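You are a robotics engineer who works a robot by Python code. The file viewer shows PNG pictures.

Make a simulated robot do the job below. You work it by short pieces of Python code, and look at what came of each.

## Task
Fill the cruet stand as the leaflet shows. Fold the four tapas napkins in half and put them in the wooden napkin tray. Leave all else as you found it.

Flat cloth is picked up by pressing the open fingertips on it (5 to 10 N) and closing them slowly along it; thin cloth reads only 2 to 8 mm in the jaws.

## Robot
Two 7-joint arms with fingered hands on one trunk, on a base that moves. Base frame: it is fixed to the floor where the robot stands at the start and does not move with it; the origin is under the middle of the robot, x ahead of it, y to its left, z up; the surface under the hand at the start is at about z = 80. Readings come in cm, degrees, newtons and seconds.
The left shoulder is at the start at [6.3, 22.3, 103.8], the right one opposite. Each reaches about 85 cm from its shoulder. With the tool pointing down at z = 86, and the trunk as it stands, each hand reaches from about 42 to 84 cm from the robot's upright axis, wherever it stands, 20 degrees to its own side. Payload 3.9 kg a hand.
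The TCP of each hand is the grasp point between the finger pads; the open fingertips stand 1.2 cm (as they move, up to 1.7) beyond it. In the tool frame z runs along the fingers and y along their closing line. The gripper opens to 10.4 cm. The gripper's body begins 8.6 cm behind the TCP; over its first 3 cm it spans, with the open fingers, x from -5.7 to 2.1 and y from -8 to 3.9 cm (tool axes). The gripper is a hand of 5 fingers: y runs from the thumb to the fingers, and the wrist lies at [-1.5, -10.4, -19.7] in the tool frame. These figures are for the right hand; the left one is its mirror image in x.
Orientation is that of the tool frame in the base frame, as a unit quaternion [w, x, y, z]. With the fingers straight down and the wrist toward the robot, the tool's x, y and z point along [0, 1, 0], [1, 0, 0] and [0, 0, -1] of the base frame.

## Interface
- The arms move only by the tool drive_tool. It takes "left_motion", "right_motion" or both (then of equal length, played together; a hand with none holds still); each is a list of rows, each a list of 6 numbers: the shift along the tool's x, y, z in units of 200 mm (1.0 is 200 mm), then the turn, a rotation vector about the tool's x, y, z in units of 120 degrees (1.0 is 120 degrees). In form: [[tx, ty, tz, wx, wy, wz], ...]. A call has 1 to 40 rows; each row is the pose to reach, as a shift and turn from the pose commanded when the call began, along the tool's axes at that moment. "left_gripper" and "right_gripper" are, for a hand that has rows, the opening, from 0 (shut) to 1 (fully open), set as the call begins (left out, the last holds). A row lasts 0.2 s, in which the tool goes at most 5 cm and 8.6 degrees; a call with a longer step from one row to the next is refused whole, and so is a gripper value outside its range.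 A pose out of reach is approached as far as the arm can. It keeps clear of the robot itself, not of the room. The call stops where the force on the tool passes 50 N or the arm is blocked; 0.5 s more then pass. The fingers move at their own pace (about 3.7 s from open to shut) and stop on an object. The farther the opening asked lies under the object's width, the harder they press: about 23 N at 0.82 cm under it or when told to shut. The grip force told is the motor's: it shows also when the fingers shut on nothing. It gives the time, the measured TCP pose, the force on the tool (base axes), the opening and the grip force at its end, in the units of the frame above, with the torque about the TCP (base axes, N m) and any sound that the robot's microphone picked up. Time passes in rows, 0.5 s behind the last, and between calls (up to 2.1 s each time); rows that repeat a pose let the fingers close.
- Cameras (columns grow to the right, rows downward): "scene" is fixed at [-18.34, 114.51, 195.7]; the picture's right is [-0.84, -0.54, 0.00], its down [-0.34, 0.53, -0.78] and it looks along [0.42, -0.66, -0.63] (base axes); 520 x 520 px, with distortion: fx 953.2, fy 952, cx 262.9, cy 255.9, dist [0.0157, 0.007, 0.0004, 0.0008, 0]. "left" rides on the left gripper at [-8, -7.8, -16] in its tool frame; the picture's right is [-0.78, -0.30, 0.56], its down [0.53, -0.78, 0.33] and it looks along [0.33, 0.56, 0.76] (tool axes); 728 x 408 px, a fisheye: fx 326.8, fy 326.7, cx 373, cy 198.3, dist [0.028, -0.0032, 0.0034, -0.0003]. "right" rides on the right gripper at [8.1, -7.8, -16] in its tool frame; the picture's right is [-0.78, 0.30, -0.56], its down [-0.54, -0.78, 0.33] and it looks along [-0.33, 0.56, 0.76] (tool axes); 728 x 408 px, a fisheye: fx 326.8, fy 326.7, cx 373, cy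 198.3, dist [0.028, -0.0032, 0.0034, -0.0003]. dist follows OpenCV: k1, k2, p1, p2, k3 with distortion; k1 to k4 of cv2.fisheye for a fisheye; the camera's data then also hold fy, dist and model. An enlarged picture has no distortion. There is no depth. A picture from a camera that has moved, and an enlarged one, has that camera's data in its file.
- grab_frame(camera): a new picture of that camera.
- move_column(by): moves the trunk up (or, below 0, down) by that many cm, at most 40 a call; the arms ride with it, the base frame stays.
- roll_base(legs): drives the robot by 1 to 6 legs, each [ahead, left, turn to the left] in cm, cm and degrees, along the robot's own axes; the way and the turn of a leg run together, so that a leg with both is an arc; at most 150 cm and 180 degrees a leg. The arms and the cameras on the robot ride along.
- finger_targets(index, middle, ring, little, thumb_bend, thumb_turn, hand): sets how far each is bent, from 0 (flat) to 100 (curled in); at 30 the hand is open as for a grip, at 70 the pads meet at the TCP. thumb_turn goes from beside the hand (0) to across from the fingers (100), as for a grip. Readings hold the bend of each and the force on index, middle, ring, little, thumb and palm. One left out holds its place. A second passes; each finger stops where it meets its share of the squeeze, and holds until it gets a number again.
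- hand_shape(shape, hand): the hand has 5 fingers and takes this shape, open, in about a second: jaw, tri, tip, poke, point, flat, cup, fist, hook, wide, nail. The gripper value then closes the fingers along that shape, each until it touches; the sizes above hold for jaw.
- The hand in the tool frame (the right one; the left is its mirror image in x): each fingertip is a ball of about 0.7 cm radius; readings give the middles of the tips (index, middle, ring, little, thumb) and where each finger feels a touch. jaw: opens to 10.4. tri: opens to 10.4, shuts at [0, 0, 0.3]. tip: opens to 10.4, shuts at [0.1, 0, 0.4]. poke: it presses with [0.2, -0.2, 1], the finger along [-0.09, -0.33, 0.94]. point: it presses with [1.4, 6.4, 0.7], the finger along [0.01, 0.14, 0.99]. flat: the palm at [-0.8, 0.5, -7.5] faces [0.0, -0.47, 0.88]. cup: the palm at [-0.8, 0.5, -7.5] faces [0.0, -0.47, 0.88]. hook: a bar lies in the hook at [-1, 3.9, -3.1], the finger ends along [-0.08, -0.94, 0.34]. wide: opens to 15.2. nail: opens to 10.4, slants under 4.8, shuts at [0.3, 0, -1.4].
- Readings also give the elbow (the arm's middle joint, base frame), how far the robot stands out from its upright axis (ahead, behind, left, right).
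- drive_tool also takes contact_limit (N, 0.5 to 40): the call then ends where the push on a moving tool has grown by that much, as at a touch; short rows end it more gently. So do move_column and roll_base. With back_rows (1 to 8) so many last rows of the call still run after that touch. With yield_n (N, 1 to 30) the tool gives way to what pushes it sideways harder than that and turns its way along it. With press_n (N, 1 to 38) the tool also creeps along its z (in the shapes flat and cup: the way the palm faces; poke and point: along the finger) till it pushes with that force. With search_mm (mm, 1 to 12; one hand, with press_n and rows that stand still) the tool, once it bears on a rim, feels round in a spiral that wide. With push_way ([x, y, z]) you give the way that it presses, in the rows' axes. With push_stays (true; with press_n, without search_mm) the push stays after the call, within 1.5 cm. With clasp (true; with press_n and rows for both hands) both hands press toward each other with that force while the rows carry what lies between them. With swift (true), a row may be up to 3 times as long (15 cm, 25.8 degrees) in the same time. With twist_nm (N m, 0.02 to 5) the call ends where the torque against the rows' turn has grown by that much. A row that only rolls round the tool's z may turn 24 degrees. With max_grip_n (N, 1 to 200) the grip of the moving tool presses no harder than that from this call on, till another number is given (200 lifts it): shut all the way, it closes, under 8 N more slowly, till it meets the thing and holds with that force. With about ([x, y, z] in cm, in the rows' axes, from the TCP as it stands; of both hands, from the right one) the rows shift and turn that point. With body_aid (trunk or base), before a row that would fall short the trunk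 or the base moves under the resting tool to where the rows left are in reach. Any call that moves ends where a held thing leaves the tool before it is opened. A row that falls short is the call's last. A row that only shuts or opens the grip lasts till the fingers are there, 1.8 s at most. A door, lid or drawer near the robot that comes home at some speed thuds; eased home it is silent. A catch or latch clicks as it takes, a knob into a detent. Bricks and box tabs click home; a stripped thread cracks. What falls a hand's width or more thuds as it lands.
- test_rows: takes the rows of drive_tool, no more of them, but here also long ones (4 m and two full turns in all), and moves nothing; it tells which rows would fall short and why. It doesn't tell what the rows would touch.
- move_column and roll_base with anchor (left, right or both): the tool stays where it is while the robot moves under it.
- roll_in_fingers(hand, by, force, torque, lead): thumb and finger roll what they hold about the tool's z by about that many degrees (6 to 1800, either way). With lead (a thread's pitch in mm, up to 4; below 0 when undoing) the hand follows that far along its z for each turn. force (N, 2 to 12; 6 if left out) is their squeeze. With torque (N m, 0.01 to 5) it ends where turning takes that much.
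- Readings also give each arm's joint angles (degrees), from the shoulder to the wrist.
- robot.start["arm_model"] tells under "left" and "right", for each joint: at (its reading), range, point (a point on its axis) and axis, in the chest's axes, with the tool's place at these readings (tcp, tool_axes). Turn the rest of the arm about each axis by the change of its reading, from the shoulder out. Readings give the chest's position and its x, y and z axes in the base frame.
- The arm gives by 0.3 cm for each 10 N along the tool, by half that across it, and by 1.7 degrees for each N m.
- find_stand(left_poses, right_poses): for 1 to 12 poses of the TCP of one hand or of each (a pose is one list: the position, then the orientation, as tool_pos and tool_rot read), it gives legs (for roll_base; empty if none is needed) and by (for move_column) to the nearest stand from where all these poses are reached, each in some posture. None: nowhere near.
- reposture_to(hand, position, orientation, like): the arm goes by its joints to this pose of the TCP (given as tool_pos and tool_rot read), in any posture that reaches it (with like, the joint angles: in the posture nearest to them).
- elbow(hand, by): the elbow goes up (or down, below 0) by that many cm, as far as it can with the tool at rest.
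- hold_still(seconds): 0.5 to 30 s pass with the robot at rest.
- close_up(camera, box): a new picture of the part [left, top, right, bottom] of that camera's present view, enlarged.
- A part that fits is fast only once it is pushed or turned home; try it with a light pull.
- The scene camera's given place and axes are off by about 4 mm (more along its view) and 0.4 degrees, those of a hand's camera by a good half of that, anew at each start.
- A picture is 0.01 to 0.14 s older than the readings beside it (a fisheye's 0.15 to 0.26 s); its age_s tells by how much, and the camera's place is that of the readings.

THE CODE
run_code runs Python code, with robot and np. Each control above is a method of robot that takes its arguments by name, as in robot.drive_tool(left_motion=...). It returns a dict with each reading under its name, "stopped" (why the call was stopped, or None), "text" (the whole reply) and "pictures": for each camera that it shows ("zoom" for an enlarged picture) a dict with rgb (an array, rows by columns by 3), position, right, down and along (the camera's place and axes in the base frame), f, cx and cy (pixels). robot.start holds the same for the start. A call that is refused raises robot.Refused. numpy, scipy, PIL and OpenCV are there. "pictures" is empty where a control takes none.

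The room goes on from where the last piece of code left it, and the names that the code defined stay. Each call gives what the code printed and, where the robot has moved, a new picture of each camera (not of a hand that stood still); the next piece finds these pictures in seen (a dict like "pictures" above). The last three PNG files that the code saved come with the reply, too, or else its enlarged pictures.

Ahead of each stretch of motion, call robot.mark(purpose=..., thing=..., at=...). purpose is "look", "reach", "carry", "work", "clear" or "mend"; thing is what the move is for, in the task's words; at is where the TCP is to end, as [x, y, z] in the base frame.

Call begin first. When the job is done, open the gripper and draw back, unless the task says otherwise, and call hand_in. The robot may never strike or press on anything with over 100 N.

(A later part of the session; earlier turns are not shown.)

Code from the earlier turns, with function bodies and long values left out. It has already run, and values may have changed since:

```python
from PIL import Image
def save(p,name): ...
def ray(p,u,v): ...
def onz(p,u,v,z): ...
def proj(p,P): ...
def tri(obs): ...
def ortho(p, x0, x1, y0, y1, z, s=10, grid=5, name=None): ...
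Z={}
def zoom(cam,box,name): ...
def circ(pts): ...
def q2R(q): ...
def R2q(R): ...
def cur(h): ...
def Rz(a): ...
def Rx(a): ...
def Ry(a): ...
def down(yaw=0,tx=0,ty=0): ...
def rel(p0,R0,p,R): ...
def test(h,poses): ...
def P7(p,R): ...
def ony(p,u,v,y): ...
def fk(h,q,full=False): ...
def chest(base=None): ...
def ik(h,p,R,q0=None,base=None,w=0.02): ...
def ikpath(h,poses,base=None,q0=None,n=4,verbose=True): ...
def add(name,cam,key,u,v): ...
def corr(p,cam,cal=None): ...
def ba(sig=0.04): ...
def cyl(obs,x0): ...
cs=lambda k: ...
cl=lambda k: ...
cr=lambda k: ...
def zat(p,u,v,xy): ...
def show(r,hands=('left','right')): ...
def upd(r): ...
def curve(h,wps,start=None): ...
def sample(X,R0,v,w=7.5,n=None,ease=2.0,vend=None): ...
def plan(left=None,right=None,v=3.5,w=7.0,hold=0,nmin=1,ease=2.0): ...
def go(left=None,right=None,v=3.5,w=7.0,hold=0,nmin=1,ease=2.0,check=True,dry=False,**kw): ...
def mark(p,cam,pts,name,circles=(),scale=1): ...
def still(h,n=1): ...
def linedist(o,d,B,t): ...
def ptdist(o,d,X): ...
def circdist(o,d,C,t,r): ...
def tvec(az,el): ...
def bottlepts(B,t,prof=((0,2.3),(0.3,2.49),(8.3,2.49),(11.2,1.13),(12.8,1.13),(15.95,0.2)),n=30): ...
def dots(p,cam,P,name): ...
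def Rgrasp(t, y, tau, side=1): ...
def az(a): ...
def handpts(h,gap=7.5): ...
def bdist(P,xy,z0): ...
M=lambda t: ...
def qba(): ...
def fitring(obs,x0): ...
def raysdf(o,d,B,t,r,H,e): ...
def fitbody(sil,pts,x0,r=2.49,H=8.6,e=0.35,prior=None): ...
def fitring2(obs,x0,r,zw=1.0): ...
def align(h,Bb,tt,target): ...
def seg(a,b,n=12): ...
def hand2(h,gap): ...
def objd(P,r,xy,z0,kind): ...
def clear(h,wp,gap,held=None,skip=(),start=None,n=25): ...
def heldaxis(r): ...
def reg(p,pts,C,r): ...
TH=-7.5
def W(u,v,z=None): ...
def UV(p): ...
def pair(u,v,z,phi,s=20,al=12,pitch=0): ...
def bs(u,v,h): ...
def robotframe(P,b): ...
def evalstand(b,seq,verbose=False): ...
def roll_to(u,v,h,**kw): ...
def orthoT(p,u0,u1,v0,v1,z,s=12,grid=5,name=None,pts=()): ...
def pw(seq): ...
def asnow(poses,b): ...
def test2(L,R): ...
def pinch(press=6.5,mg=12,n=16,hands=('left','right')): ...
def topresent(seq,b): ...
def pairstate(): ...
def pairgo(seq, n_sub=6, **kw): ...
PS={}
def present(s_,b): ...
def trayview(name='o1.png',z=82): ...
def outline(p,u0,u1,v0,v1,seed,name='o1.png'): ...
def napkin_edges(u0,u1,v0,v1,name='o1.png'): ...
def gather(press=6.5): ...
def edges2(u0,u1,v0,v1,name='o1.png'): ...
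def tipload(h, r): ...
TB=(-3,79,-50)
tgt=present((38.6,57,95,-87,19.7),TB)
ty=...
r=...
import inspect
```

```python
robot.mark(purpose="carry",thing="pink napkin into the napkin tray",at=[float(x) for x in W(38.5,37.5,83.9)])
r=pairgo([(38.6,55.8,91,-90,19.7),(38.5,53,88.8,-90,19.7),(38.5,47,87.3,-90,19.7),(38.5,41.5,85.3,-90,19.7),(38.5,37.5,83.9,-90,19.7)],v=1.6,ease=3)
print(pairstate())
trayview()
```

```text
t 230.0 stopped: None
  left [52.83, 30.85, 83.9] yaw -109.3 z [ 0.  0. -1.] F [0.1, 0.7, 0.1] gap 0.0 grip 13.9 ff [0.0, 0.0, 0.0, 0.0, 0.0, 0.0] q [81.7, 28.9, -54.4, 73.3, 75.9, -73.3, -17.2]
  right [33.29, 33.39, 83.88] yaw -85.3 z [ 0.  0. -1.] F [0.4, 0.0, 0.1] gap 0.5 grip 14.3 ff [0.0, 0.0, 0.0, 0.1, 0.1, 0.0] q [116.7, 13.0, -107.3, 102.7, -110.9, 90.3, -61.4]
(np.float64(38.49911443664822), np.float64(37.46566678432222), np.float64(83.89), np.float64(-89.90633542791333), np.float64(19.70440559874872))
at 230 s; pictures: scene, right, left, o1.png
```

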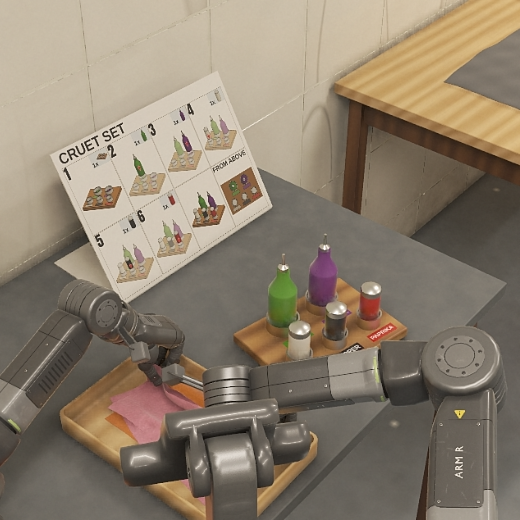

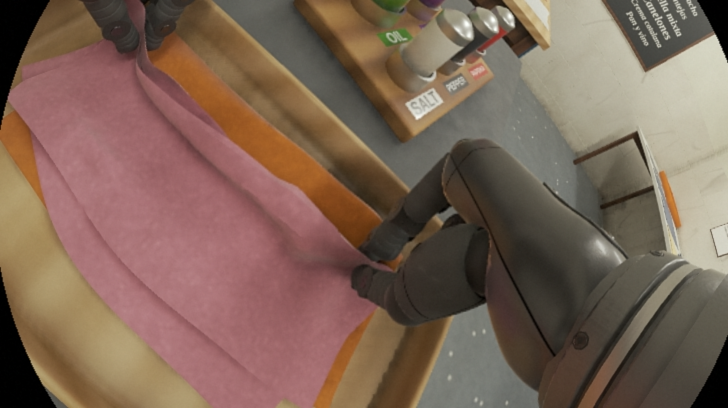

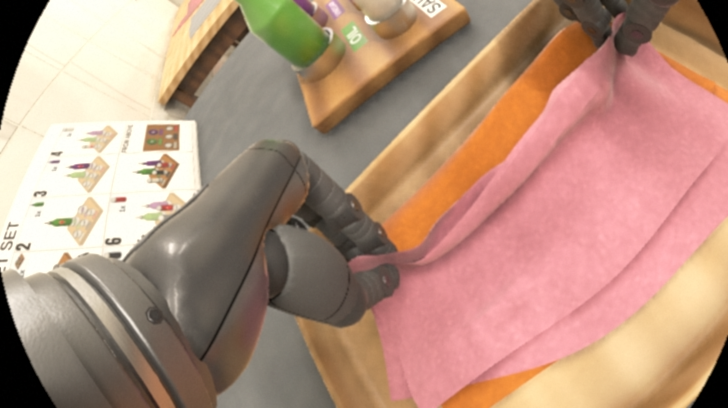

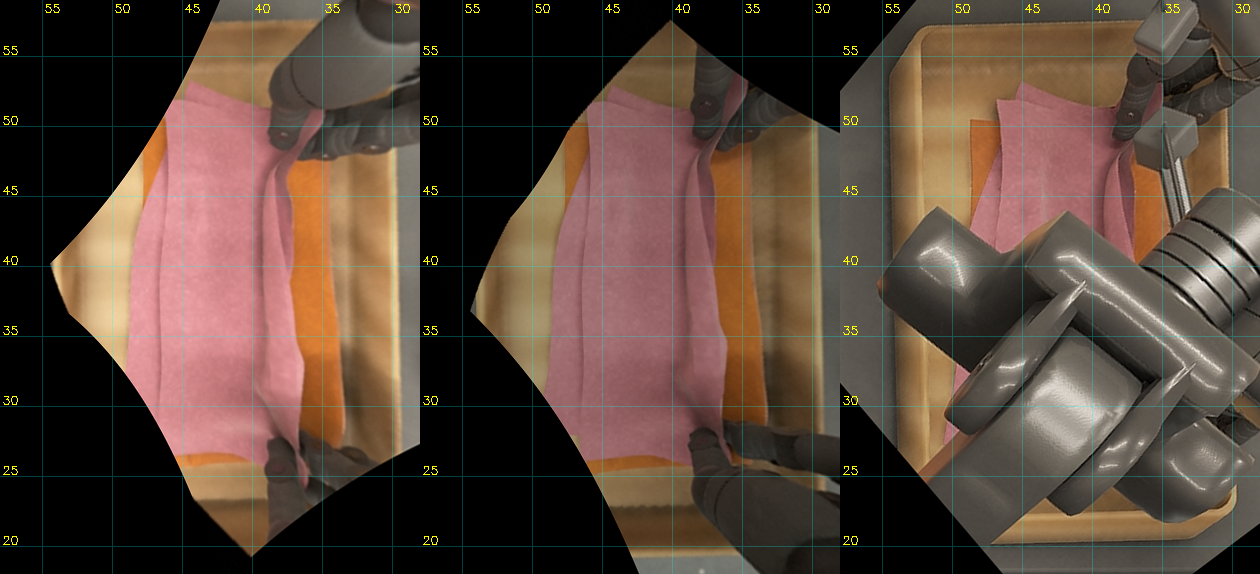

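```python
robot.mark(purpose="clear",thing="pink napkin",at=[float(x) for x in W(38.5,39,90)])
r=upd(robot.drive_tool(left_motion=[[0]*6],right_motion=[[0]*6],left_gripper=0.22,right_gripper=0.22));show(r)
r=pairgo([(38.5,37.8,86.5,-90,19.7),(38.5,40,91,-90,19.7)],v=2.0,ease=2)
trayview()
```

```text
t 231.2 stopped: None
  left [52.84, 30.87, 83.88] yaw -109.3 z [ 0.  0. -1.] F [0.2, 0.6, 0.3] gap 2.08 grip 0.0 ff [0.0, 0.0, 0.0, 0.0, 0.0, 0.1] q [81.6, 29.0, -54.4, 73.3, 75.9, -73.3, -17.2]
  right [33.3, 33.42, 83.89] yaw -85.3 z [ 0.  0. -1.] F [0.4, 0.0, 0.2] gap 2.42 grip 0.0 ff [0.0, 0.1, 0.0, 0.1, 0.0, 0.1] q [116.7, 13.0, -107.3, 102.7, -110.9, 90.4, -61.4]
t 232.8 stopped: None
  left [53.21, 33.35, 91.01] yaw -109.3 z [ 0.  0. -1.] F [0.4, 0.6, 0.0] gap 2.08 grip 0.0 ff [0.0, 0.0, 0.1, 0.1, 0.1, 0.1] q [87.3, 32.1, -52.5, 77.5, 79.6, -80.2, -13.9]
  right [33.69, 35.9, 90.98] yaw -85.8 z [ 0.  0. -1.] F [0.3, -0.1, 0.0] gap 2.42 grip 0.0 ff [0.0, 0.0, 0.0, 0.0, 0.1, 0.1] q [123.0, 11.4, -101.2, 102.2, -102.9, 96.2, -63.2]
at 233 s; pictures: scene, right, left, o1.png
```

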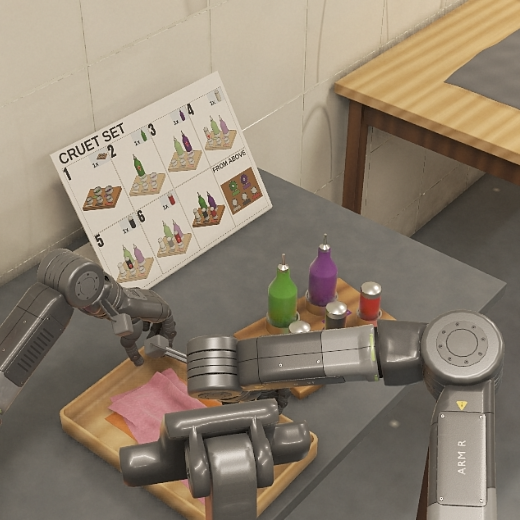

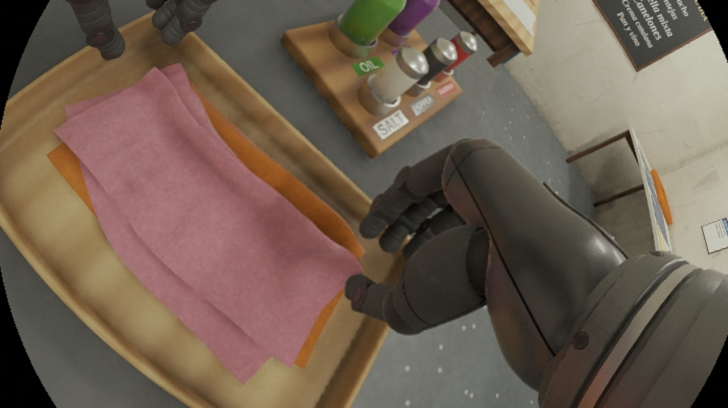

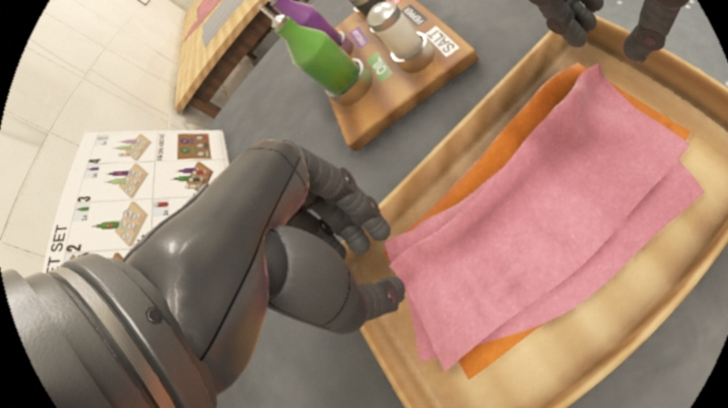

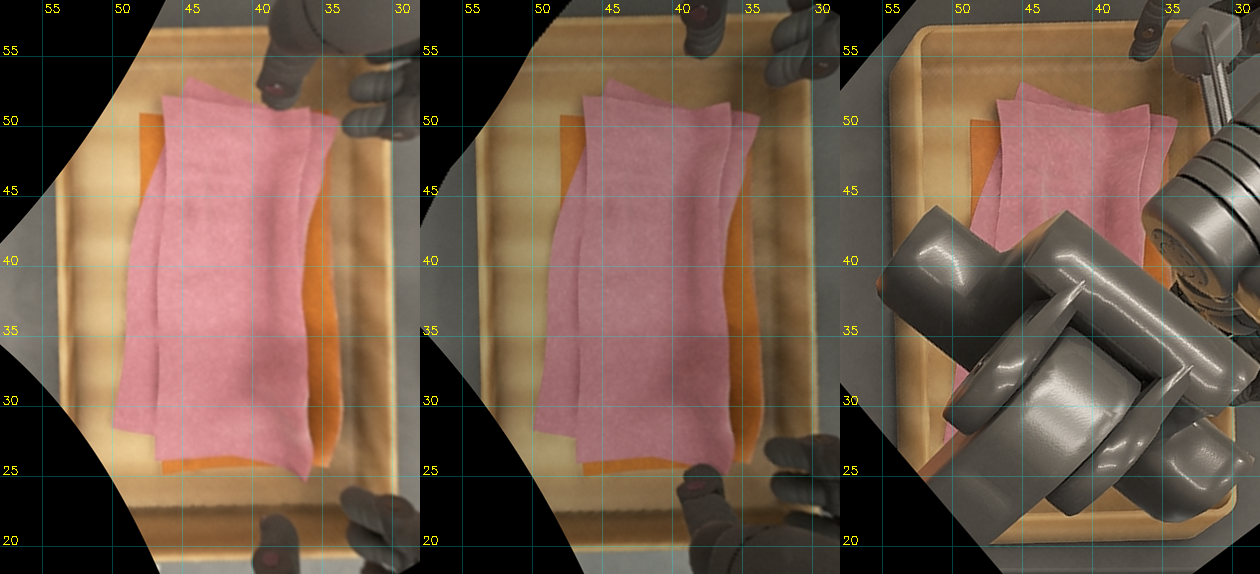

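```python
pr=corr(robot.close_up(camera='right',box=[30,40,400,400])['pictures']['zoom'],'right')
pl=corr(robot.close_up(camera='left',box=[360,40,728,400])['pictures']['zoom'],'left')
Image.fromarray(np.concatenate([orthoT(p,21,56,30,54,81.8,s=22,grid=2) for p in (pl,pr)],1)).save('o1.png')
Image.fromarray(pr['rgb']).save('a.png');Image.fromarray(pl['rgb']).save('b.png')
print(list(Z.keys()))
```

```text
['a', 'b', 'c', 'd', 'e', 'f', 'g', 'h', 'i', 'j', 'k', 'l', 'm', 'n', 'n2', 'a2', 'g2', 'h2', 'a3', 'h3', 'h4', 'a4', 's5', 'a5', 'S6', 'L6', 'a6', 's6', 'r6', 'a7', 'a8', 's8', 'a9', 's9', 'r10', 'R10', 'L10', 'r11', 'l12', 's12', 'r12', 'r13', 'l14', 's14', 'r14', 's14b', 'l14b', 's15', 'L11', 'l16', 's17', 'l18', 'r18', 's19', 'r19', 'l19', 'r20', 's21', 'r21', 'l21', 's22', 'r22', 'l22', 's23', 'r23', 'r24', 'l24']
at 233 s; pictures: o1.png, a.png, b.png
```

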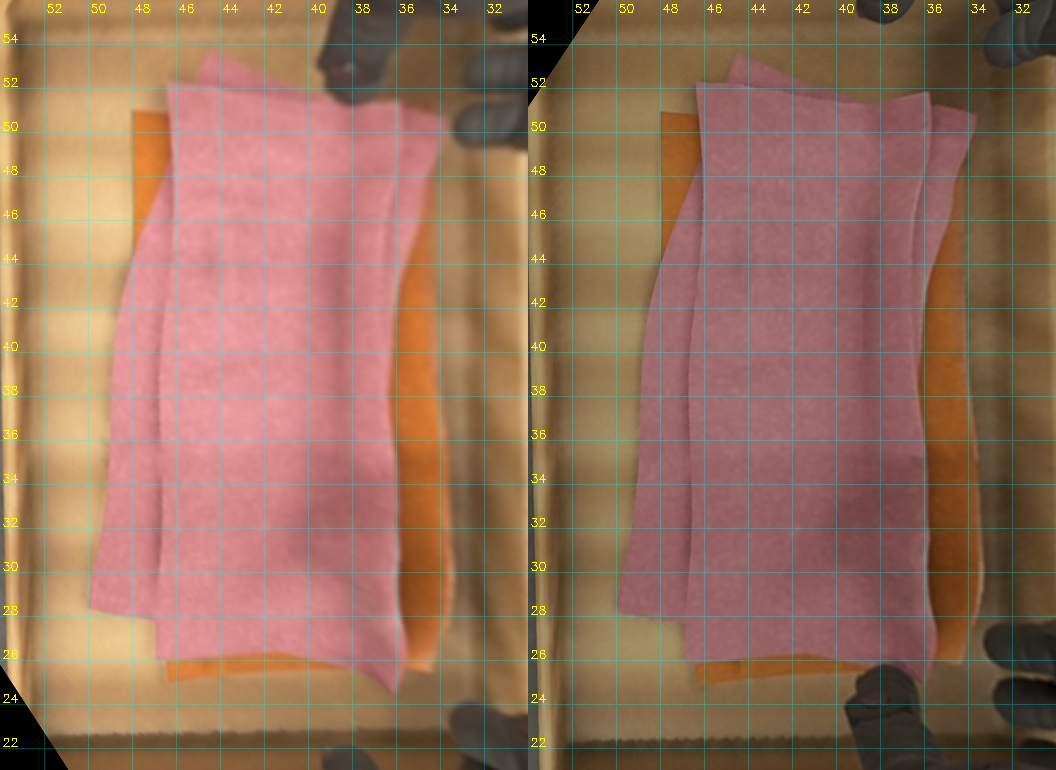

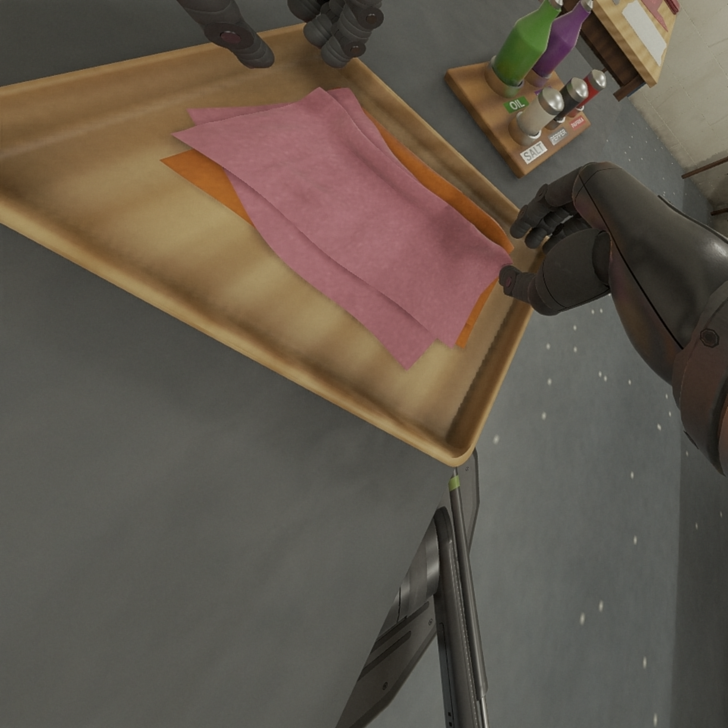

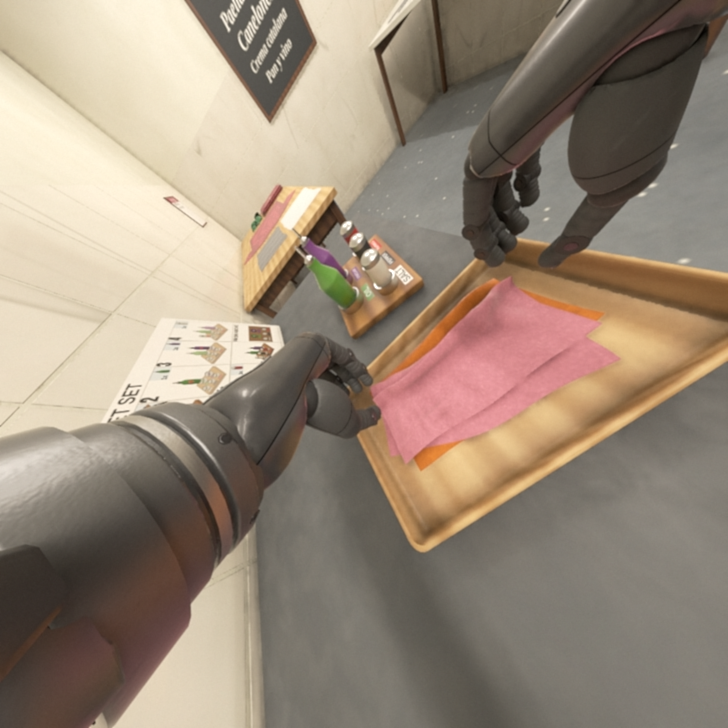

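```python
Rr=down(TH-90+12)
robot.mark(purpose="reach",thing="pink napkin's top layer",at=[float(x) for x in W(29.8,42.0,83.4)])
r=go(right=[(W(29.6,41.6,86),Rr),(W(29.8,42.0,83.4),Rr)],v=2.2,ease=2)
robot.mark(purpose="work",thing="smooth the pink napkin's fold",at=[float(x) for x in W(30.6,44.5,82.6)])
r=upd(robot.drive_tool(right_motion=[[0]*6]*4,press_n=2.5));show(r,['right'])
print(tipload('right',r),UV(cur('right')[0]))
trayview()
```

```text
t 234.8 stopped: None
  right [34.93, 37.8, 83.45] yaw -85.4 z [-0.  0. -1.] F [0.4, 0.2, 0.2] gap 2.42 grip 0.1 ff [0.0, 0.0, 0.1, 0.0, 0.0, 0.0] q [115.9, 6.7, -106.3, 102.4, -109.3, 93.1, -56.1]
t 235.9 stopped: None
  right [34.93, 37.73, 83.12] yaw -85.4 z [-0.  0. -1.] F [0.2, 0.2, 0.3] gap 2.42 grip 0.0 ff [0.0, 0.0, 0.1, 0.1, 0.0, 0.1] q [115.5, 6.7, -106.6, 102.4, -109.7, 92.8, -55.9]
(-0.007571033271241955, 0.3) [29.71 41.97]
at 236 s; pictures: scene, right, o1.png
```

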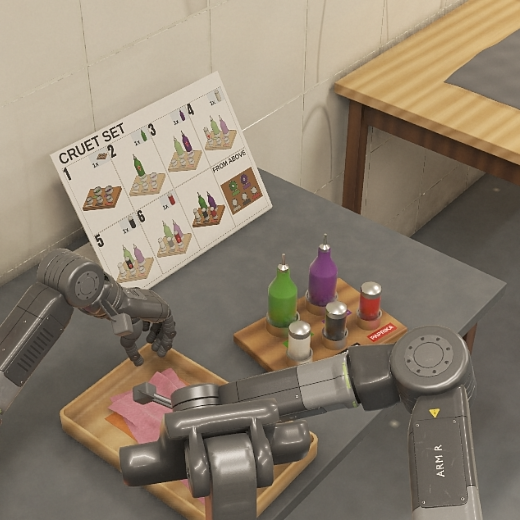

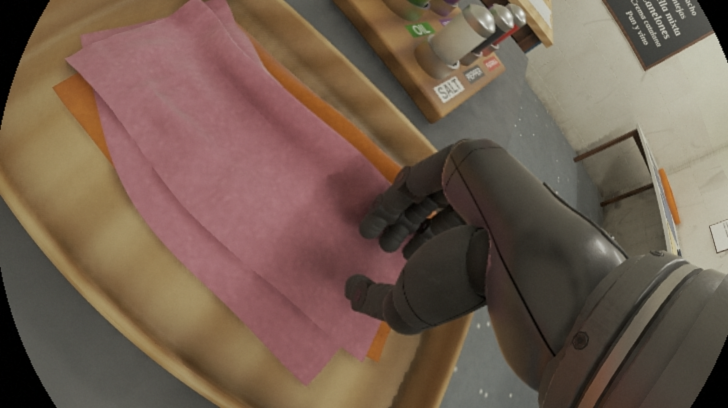

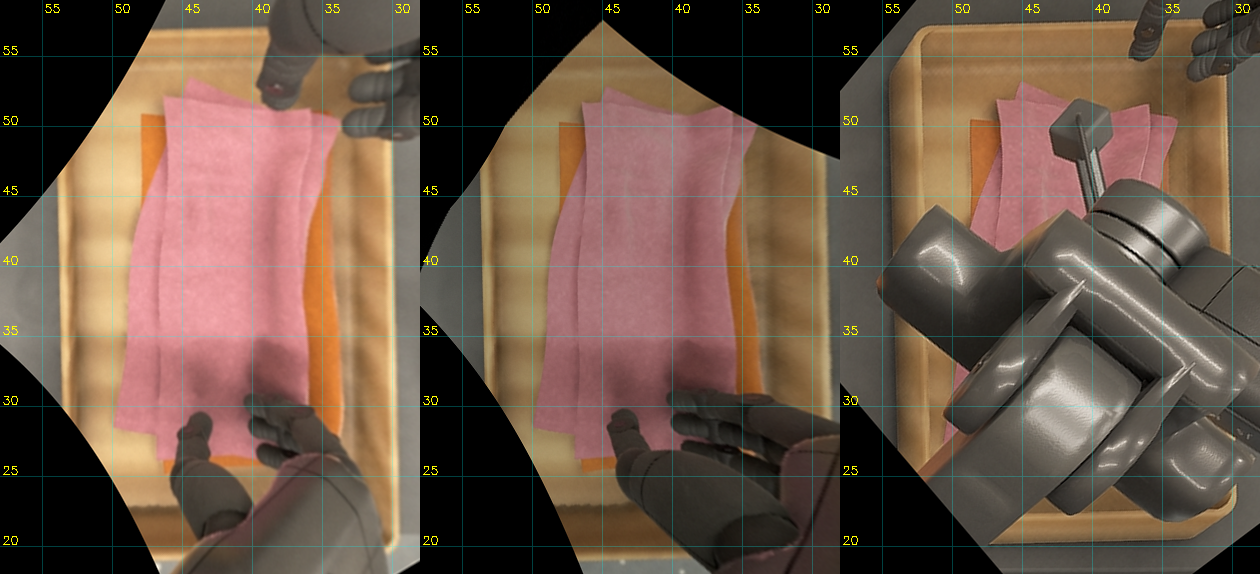

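```python
r=upd(robot.drive_tool(right_motion=[[0,0,0.01*k,0,0,0] for k in range(1,7)],contact_limit=1.5));show(r,['right'])
print(tipload('right',r))
p0,R0=cur('right');d=R0.T@(W(0.8,2.5,0)-W(0,0,0))
if r['right_contact_force'][2]>0.8:
    rows=[[0]*6]+[[float(d[0]*k/20),float(d[1]*k/20),0,0,0,0] for k in (0.1,0.28,0.5,0.72,0.9,1)]
    r=upd(robot.drive_tool(right_motion=rows,press_n=2.5));show(r,['right']);print(UV(cur('right')[0]))
trayview()
```

```text
t 237.9 stopped: stopped in row 6 (right hand): the force on the tool changed by as much as was asked; the commanded pose now lies on the row's line, as far along as the tool got
  right [34.91, 37.77, 82.05] yaw -85.4 z [-0.  0. -1.] F [0.3, -0.1, 2.1] gap 2.17 grip 0.0 ff [0.0, 0.1, 0.0, 0.0, 0.0, 0.0] q [114.5, 6.5, -107.4, 102.3, -110.7, 92.3, -55.2]
(0.03469867007068813, 2.1)
t 239.8 stopped: None
  right [36.05, 40.11, 81.96] yaw -85.4 z [-0.  0. -1.] F [0.1, -0.5, 1.4] gap 1.95 grip 1.5 ff [0.0, 0.0, 0.1, 0.0, 0.0, 0.1] q [114.1, 2.6, -106.6, 101.2, -109.8, 93.9, -52.9]
[30.51 44.47]
at 240 s; pictures: scene, right, o1.png
```

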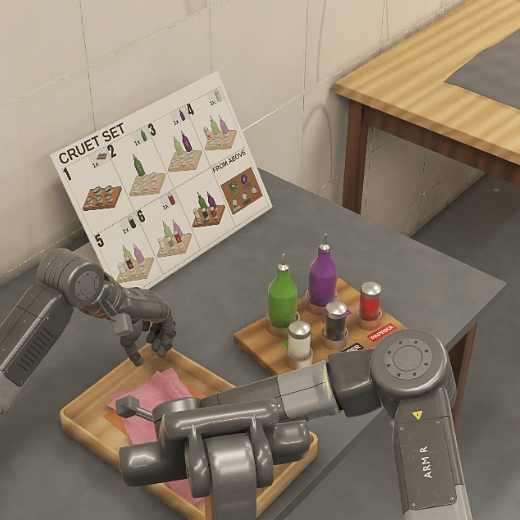

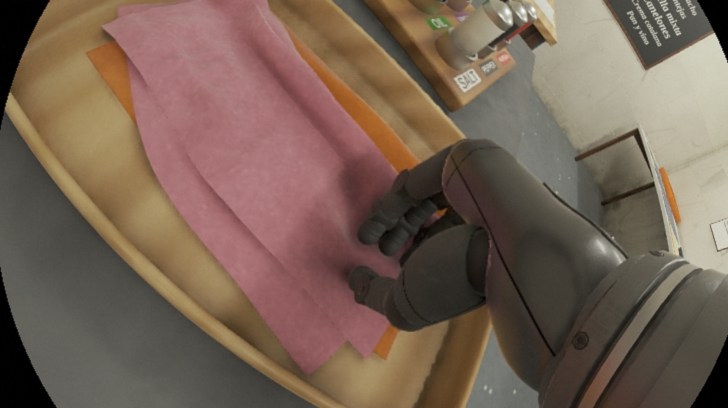

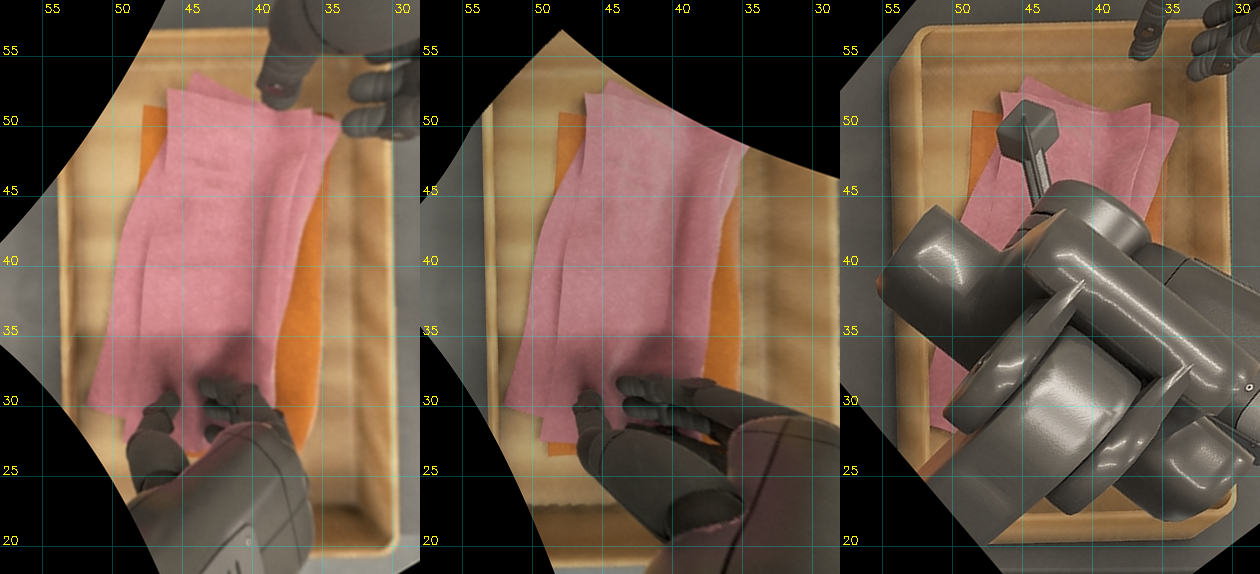

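```python
robot.mark(purpose="mend",thing="napkin stack back to the tray's middle",at=[float(x) for x in W(29.6,42.0,82)])
p0,R0=cur('right');d=R0.T@(W(-0.9,-2.5,0)-W(0,0,0))
rows=[[float(d[0]*k/20),float(d[1]*k/20),0,0,0,0] for k in (0.1,0.28,0.5,0.72,0.9,1)]
r=upd(robot.drive_tool(right_motion=rows,press_n=2.5));show(r,['right']);print(UV(cur('right')[0]))
robot.mark(purpose="clear",thing="napkin stack",at=[float(x) for x in W(28.7,41,91)])
r=go(right=[(W(29.5,42,85),Rr),(W(28.7,41,91),Rr)],v=2.4,ease=2)
trayview()
```

```text
t 241.5 stopped: None
  right [34.82, 37.77, 81.99] yaw -85.4 z [-0.  0. -1.] F [0.8, 0.9, 2.0] gap 1.8 grip 0.4 ff [0.1, 0.1, 0.0, 0.0, 0.1, 0.0] q [114.4, 6.6, -107.5, 102.5, -110.8, 92.3, -55.1]
[29.59 41.99]
t 243.3 stopped: None
  right [33.78, 36.86, 90.95] yaw -85.4 z [-0.  0. -1.] F [0.4, 0.1, 0.0] gap 2.39 grip 0.1 ff [0.0, 0.0, 0.1, 0.0, 0.0, 0.1] q [122.7, 10.6, -100.5, 103.0, -102.8, 97.0, -62.2]
at 243 s; pictures: scene, right, o1.png
```

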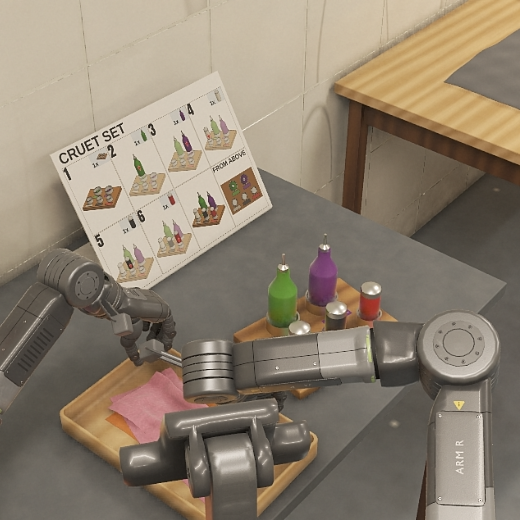

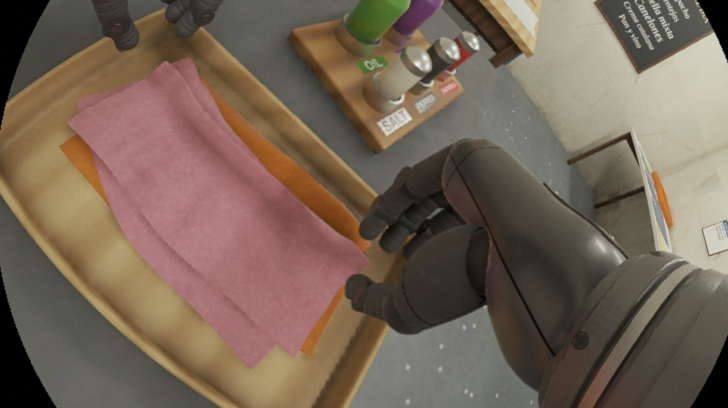

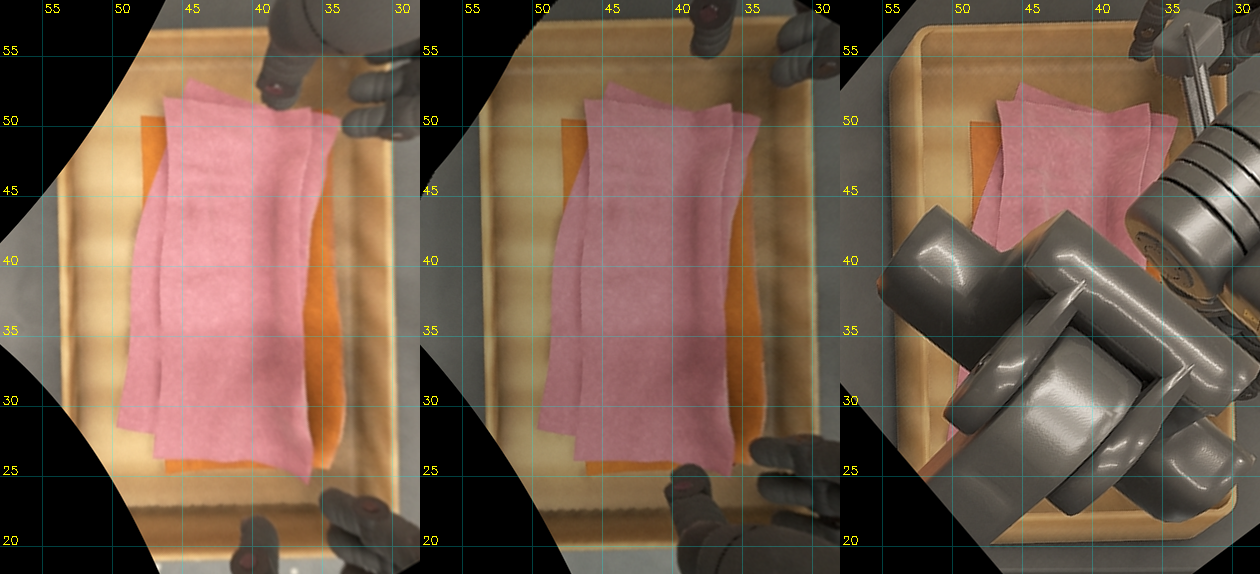

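```python
B3=(-12,95,5)
robot.mark(purpose="reach",thing="blue napkin",at=[float(x) for x in W(36.8,102,91)])
PS['tail']=[12,0]
pp=present((36.8,102,91.5,0,20),B3);print(pp,pairstate())
pairgo([pp],v=2.6,w=6,ease=2,dry=True)
```

```text
(np.float64(30.284293464629215), np.float64(42.80520964600535), 91.5, -55.0, 20) (np.float64(38.540772267568975), np.float64(40.48190858913876), np.float64(90.975), np.float64(-92.73995886398917), np.float64(19.744556211776448))
9 rows every row is in reach
left fingertips at the last pose, as now bent (base frame): [[44.4, 41.2, 91.1], [46.0, 41.7, 91.1], [47.6, 42.0, 91.5], [49.2, 42.2, 92.8], [43.9, 45.0, 91.2]]
right fingertips at the last pose, as now bent (base frame): [[28.4, 32.9, 91.1], [27.1, 31.9, 91.1], [25.8, 30.7, 91.5], [24.9, 29.7, 92.7], [25.6, 35.4, 91.2]]
at 243 s; pictures: scene
```

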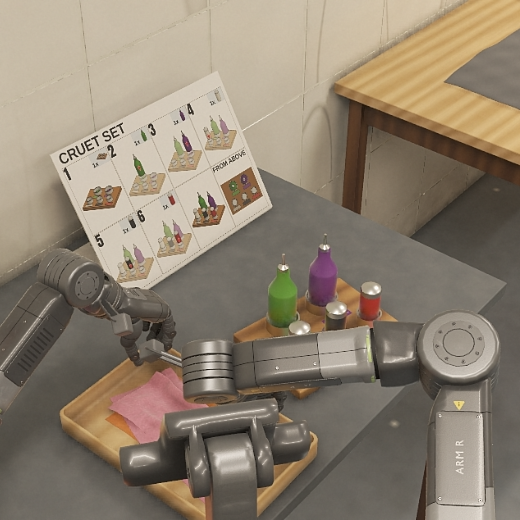

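```python
r=pairgo([pp],v=2.6,w=6,ease=2,left_gripper=1.0,right_gripper=1.0)
r=roll_to(*B3)
print(pairstate())
edges2(17,55,83,121)
```

```text
t 246.2 stopped: None
  left [44.48, 43.04, 91.48] yaw -74.5 z [ 0. -0. -1.] F [0.3, 0.3, -0.2] gap 10.26 grip 0.0 ff [0.1, 0.0, 0.0, 0.0, 0.0, 0.0] q [83.9, 40.2, -54.4, 119.6, 59.4, -94.9, 49.1]
  right [26.77, 34.01, 91.49] yaw -50.7 z [-0.   -0.01 -1.  ] F [0.3, 0.3, 0.0] gap 9.83 grip 0.0 ff [0.1, 0.0, 0.1, 0.0, 0.0, 0.0] q [123.0, 35.8, -99.7, 121.5, -110.1, 77.4, -97.0]
base [0.8, 95.61, -3.7] uv [-11.69  94.9 ] 3.8
t 249.3 stopped: None
  left [51.29, 104.73, 91.53] yaw -21.0 z [ 0.01 -0.   -1.  ] F [-0.4, 0.6, 0.5] gap 10.26 grip 0.1 ff [0.0, 0.0, 0.1, 0.0, 0.1, 0.0] q [83.9, 40.2, -54.3, 119.8, 59.4, -95.0, 49.2]
  right [48.12, 85.1, 91.49] yaw 2.8 z [ 0.01 -0.01 -1.  ] F [0.1, 0.6, 0.0] gap 9.83 grip 0.1 ff [0.0, 0.1, 0.0, 0.0, 0.1, 0.0] q [122.9, 35.8, -99.7, 121.5, -110.1, 77.3, -97.0]
(np.float64(36.89087330001905), np.float64(100.59079340159286), np.float64(91.50999999999999), np.float64(-1.6733587588722116), np.float64(19.884350630583853))
at 249 s; pictures: scene, right, left, o1.png
```

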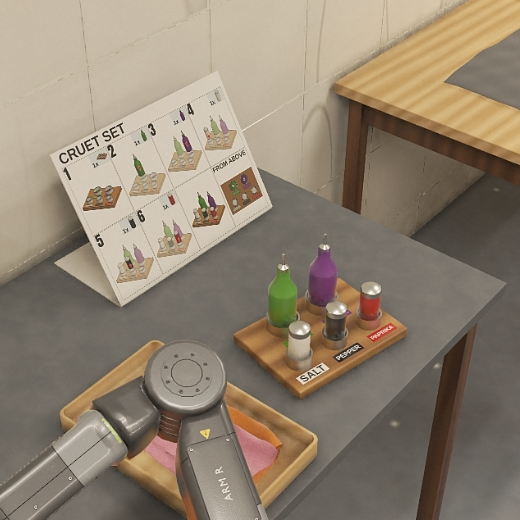

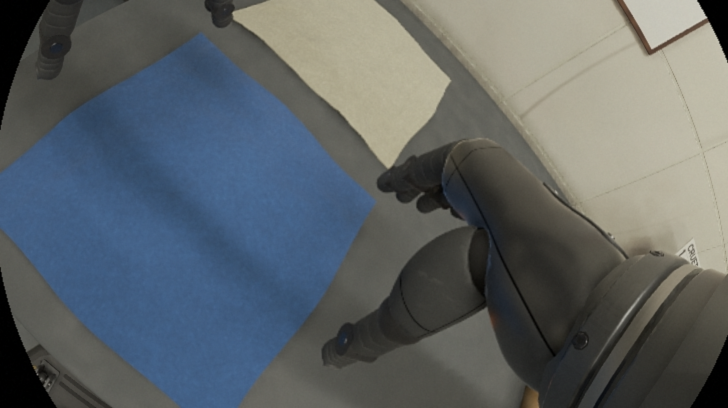

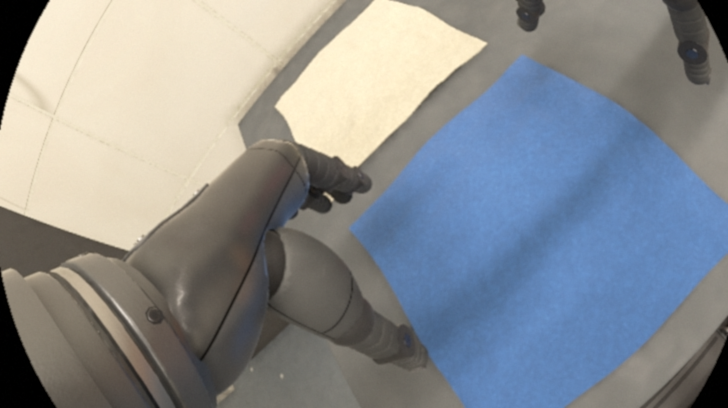

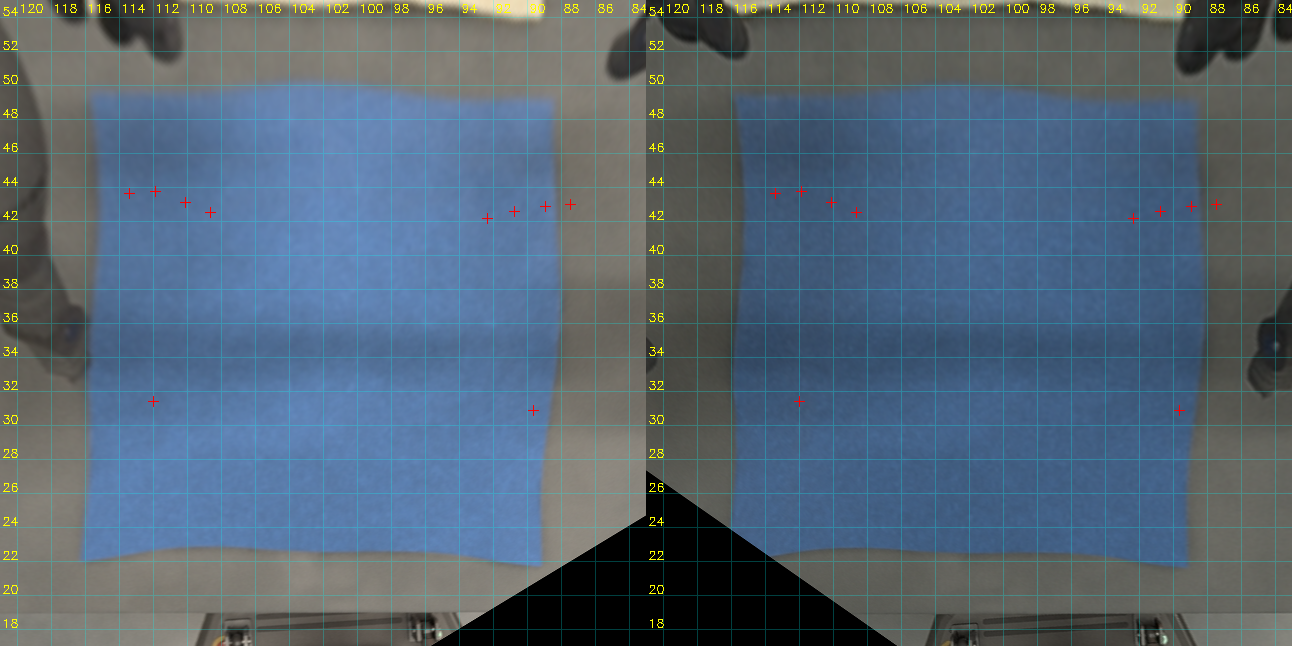

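```python
robot.mark(purpose="reach",thing="blue napkin",at=[float(x) for x in W(36.6,102.3,81.2)])
r=pairgo([(36.6,102.1,86,-1.3,20),(36.6,102.3,81.7,-1.3,20)],v=2.4,ease=3)
r=upd(robot.drive_tool(left_motion=[[0]*6]*4,right_motion=[[0]*6]*4,press_n=7));show(r)
print([tipload(h,r) for h in('left','right')],pairstate())
edges2(17,55,83,121)
```

```text
t 251.3 stopped: None
  left [51.2, 106.57, 81.65] yaw -21.0 z [ 0. -0. -1.] F [-0.4, 0.0, 0.3] gap 10.26 grip 0.0 ff [0.1, 0.1, 0.1, 0.0, 0.0, 0.0] q [70.4, 46.0, -58.3, 122.4, 48.3, -83.5, 48.1]
  right [48.12, 86.76, 81.7] yaw 3.3 z [-0.  0. -1.] F [-0.1, 0.4, 0.3] gap 9.83 grip 0.0 ff [0.0, 0.1, 0.0, 0.1, 0.0, 0.0] q [111.5, 32.1, -106.2, 121.9, -125.8, 73.8, -88.6]
t 252.4 stopped: None
  left [51.19, 106.5, 81.1] yaw -20.9 z [ 0.01 -0.   -1.  ] F [-2.3, 1.3, 7.2] gap 10.26 grip 0.1 ff [0.1, 0.1, 0.0, 0.0, 0.1, 0.1] q [69.5, 45.9, -58.6, 122.1, 47.1, -82.6, 48.2]
  right [48.11, 86.82, 81.14] yaw 3.3 z [ 0.01  0.   -1.  ] F [-1.1, -0.2, 5.4] gap 9.77 grip 0.0 ff [0.0, 0.0, 0.1, 0.0, 0.1, 0.0] q [110.6, 31.9, -106.8, 121.8, -127.7, 73.7, -87.7]
[(-0.5542977142040397, 7.2), (-0.3024976455151693, 5.4)] (np.float64(36.6085756272195), np.float64(102.31368574411806), np.float64(81.12), np.float64(-1.394868531966921), np.float64(19.919598389525834))
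at 252 s; pictures: scene, right, left, o1.png
```

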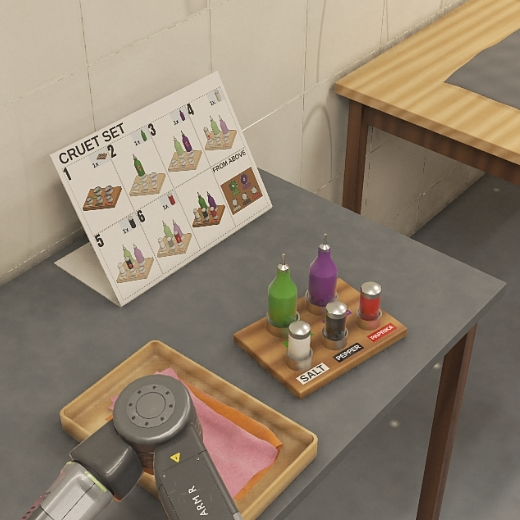

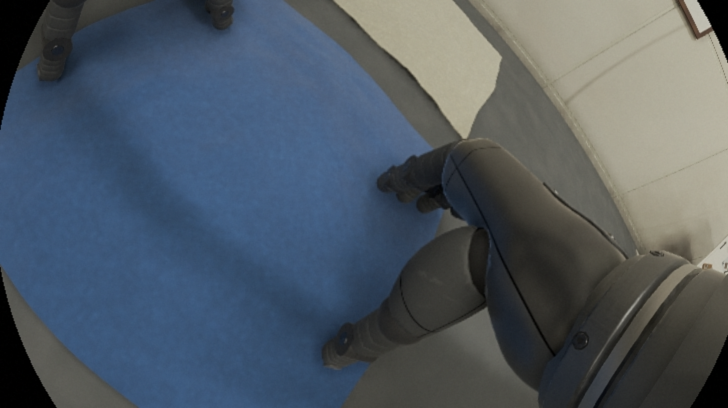

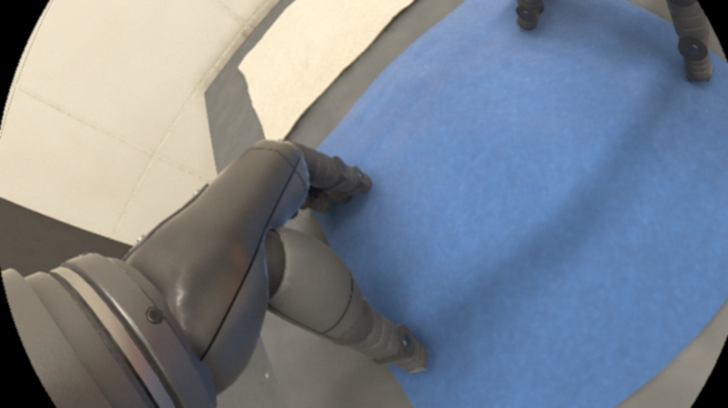

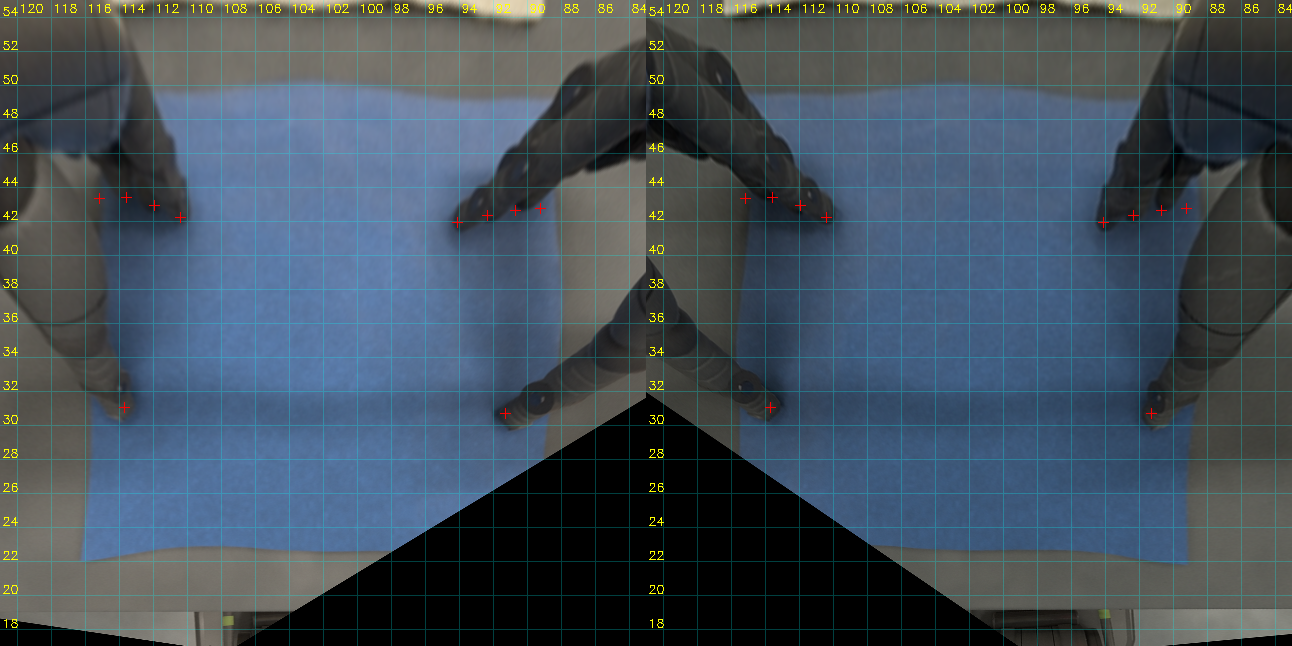

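```python
robot.mark(purpose="work",thing="pinch up the blue napkin's middle",at=[float(x) for x in W(36.6,102.3,81.2)])
r=upd(robot.drive_tool(left_motion=[[0,0,0,-1.5/120,0,0]]*3,right_motion=[[0,0,0,-1.1/120,0,0]]*3,press_n=7));show(r)
print([tipload(h,r) for h in('left','right')],pairstate())
for h in ('left','right'):
    print(h,[np.round((cur(h)[0]+cur(h)[1]@np.array(t))[2],2) for t in r[h+'_fingertips']])
```

```text
t 253.6 stopped: None
  left [51.2, 106.57, 81.05] yaw -20.8 z [ 0.02 -0.01 -1.  ] F [-1.3, 1.3, 6.0] gap 9.64 grip 0.0 ff [0.1, 0.1, 0.0, 0.0, 0.1, 0.0] q [68.8, 46.6, -58.4, 122.8, 46.2, -81.6, 48.6]
  right [48.18, 86.79, 81.11] yaw 3.1 z [ 0.02  0.   -1.  ] F [-1.4, 0.1, 6.8] gap 10.26 grip 0.0 ff [0.1, 0.1, 0.1, 0.1, 0.0, 0.0] q [110.5, 31.8, -106.9, 122.2, -128.7, 74.1, -87.1]
[(-0.05384269892104352, 6.0), (-0.12278851189548126, 6.8)] (np.float64(36.64562289783005), np.float64(102.33873568903437), np.float64(81.08), np.float64(-1.180850588381574), np.float64(20.009307834105595))
left [np.float64(80.87), np.float64(80.78), np.float64(81.03), np.float64(83.08), np.float64(80.78)]
right [np.float64(80.95), np.float64(80.87), np.float64(81.13), np.float64(83.15), np.float64(80.73)]
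at 254 s; pictures: scene, right, left
```

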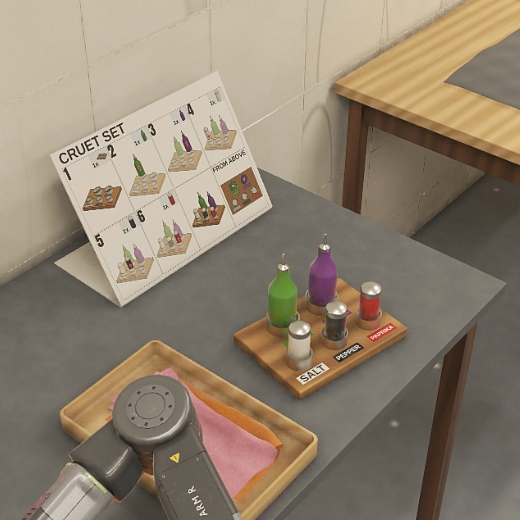

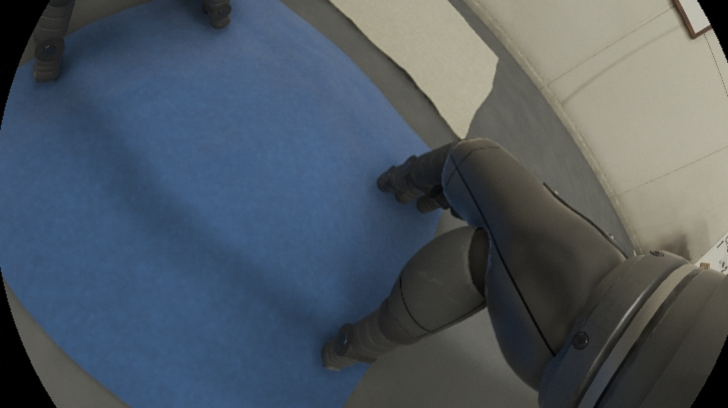

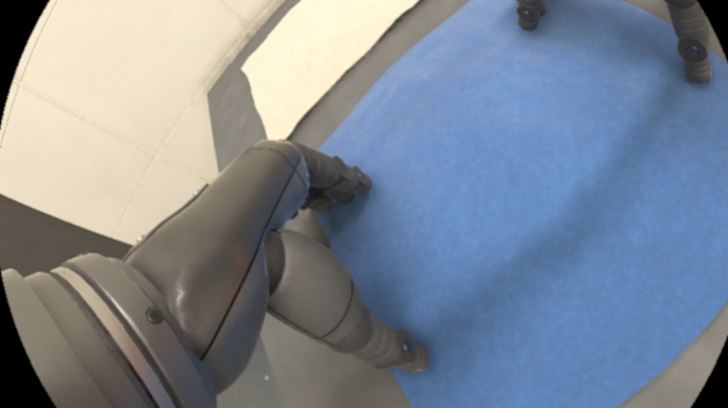

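```python
r=upd(robot.drive_tool(left_motion=[[0,0,0,-0.5/120,0,0]]*2,right_motion=[[0,0,0,-0.7/120,0,0]]*2,press_n=7));show(r)
print([tipload(h,r) for h in('left','right')])
r=upd(robot.drive_tool(left_motion=[[0]*6]*11,right_motion=[[0]*6]*11,left_gripper=0.35,right_gripper=0.35,max_grip_n=14));show(r)
print([tipload(h,r) for h in('left','right')])
edges2(17,55,83,121)
```

```text
t 256.5 stopped: None
  left [51.11, 106.56, 81.03] yaw -20.8 z [ 0.03 -0.01 -1.  ] F [-1.9, 1.5, 6.6] gap 9.3 grip 0.0 ff [0.0, 0.1, 0.0, 0.0, 0.0, 0.1] q [68.7, 46.6, -58.5, 123.1, 46.1, -81.7, 48.7]
  right [48.16, 86.81, 81.01] yaw 3.2 z [ 0.03  0.   -1.  ] F [-0.6, 0.0, 6.4] gap 9.52 grip 0.0 ff [0.0, 0.0, 0.0, 0.1, 0.3, 0.1] q [110.3, 32.0, -107.0, 122.5, -129.3, 74.0, -86.7]
[(0.22693378766700062, 6.6), (0.19537236349536607, 6.4)]
t 259.0 stopped: stopped in row 1 (right hand): the held thing left the tool; the commanded pose is now the measured one
  left [51.12, 106.52, 81.2] yaw -20.8 z [ 0.01 -0.01 -1.  ] F [0.7, 0.6, 2.7] gap 2.76 grip 13.9 ff [0.1, 0.0, 0.2, 0.0, 0.0, 0.0] q [69.4, 46.3, -58.2, 122.8, 47.3, -82.8, 48.5]
  right [48.3, 86.77, 81.22] yaw 3.1 z [ 0.01  0.01 -1.  ] F [-1.5, 0.6, 2.0] gap 3.25 grip 13.9 ff [0.0, 0.0, 0.0, 0.0, 0.0, 0.0] q [110.8, 32.1, -106.6, 122.1, -128.0, 73.9, -87.5]
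[(-0.0763139641977494, 2.7), (0.025191961898479248, 2.0)]
at 259 s; pictures: scene, right, left, o1.png
```

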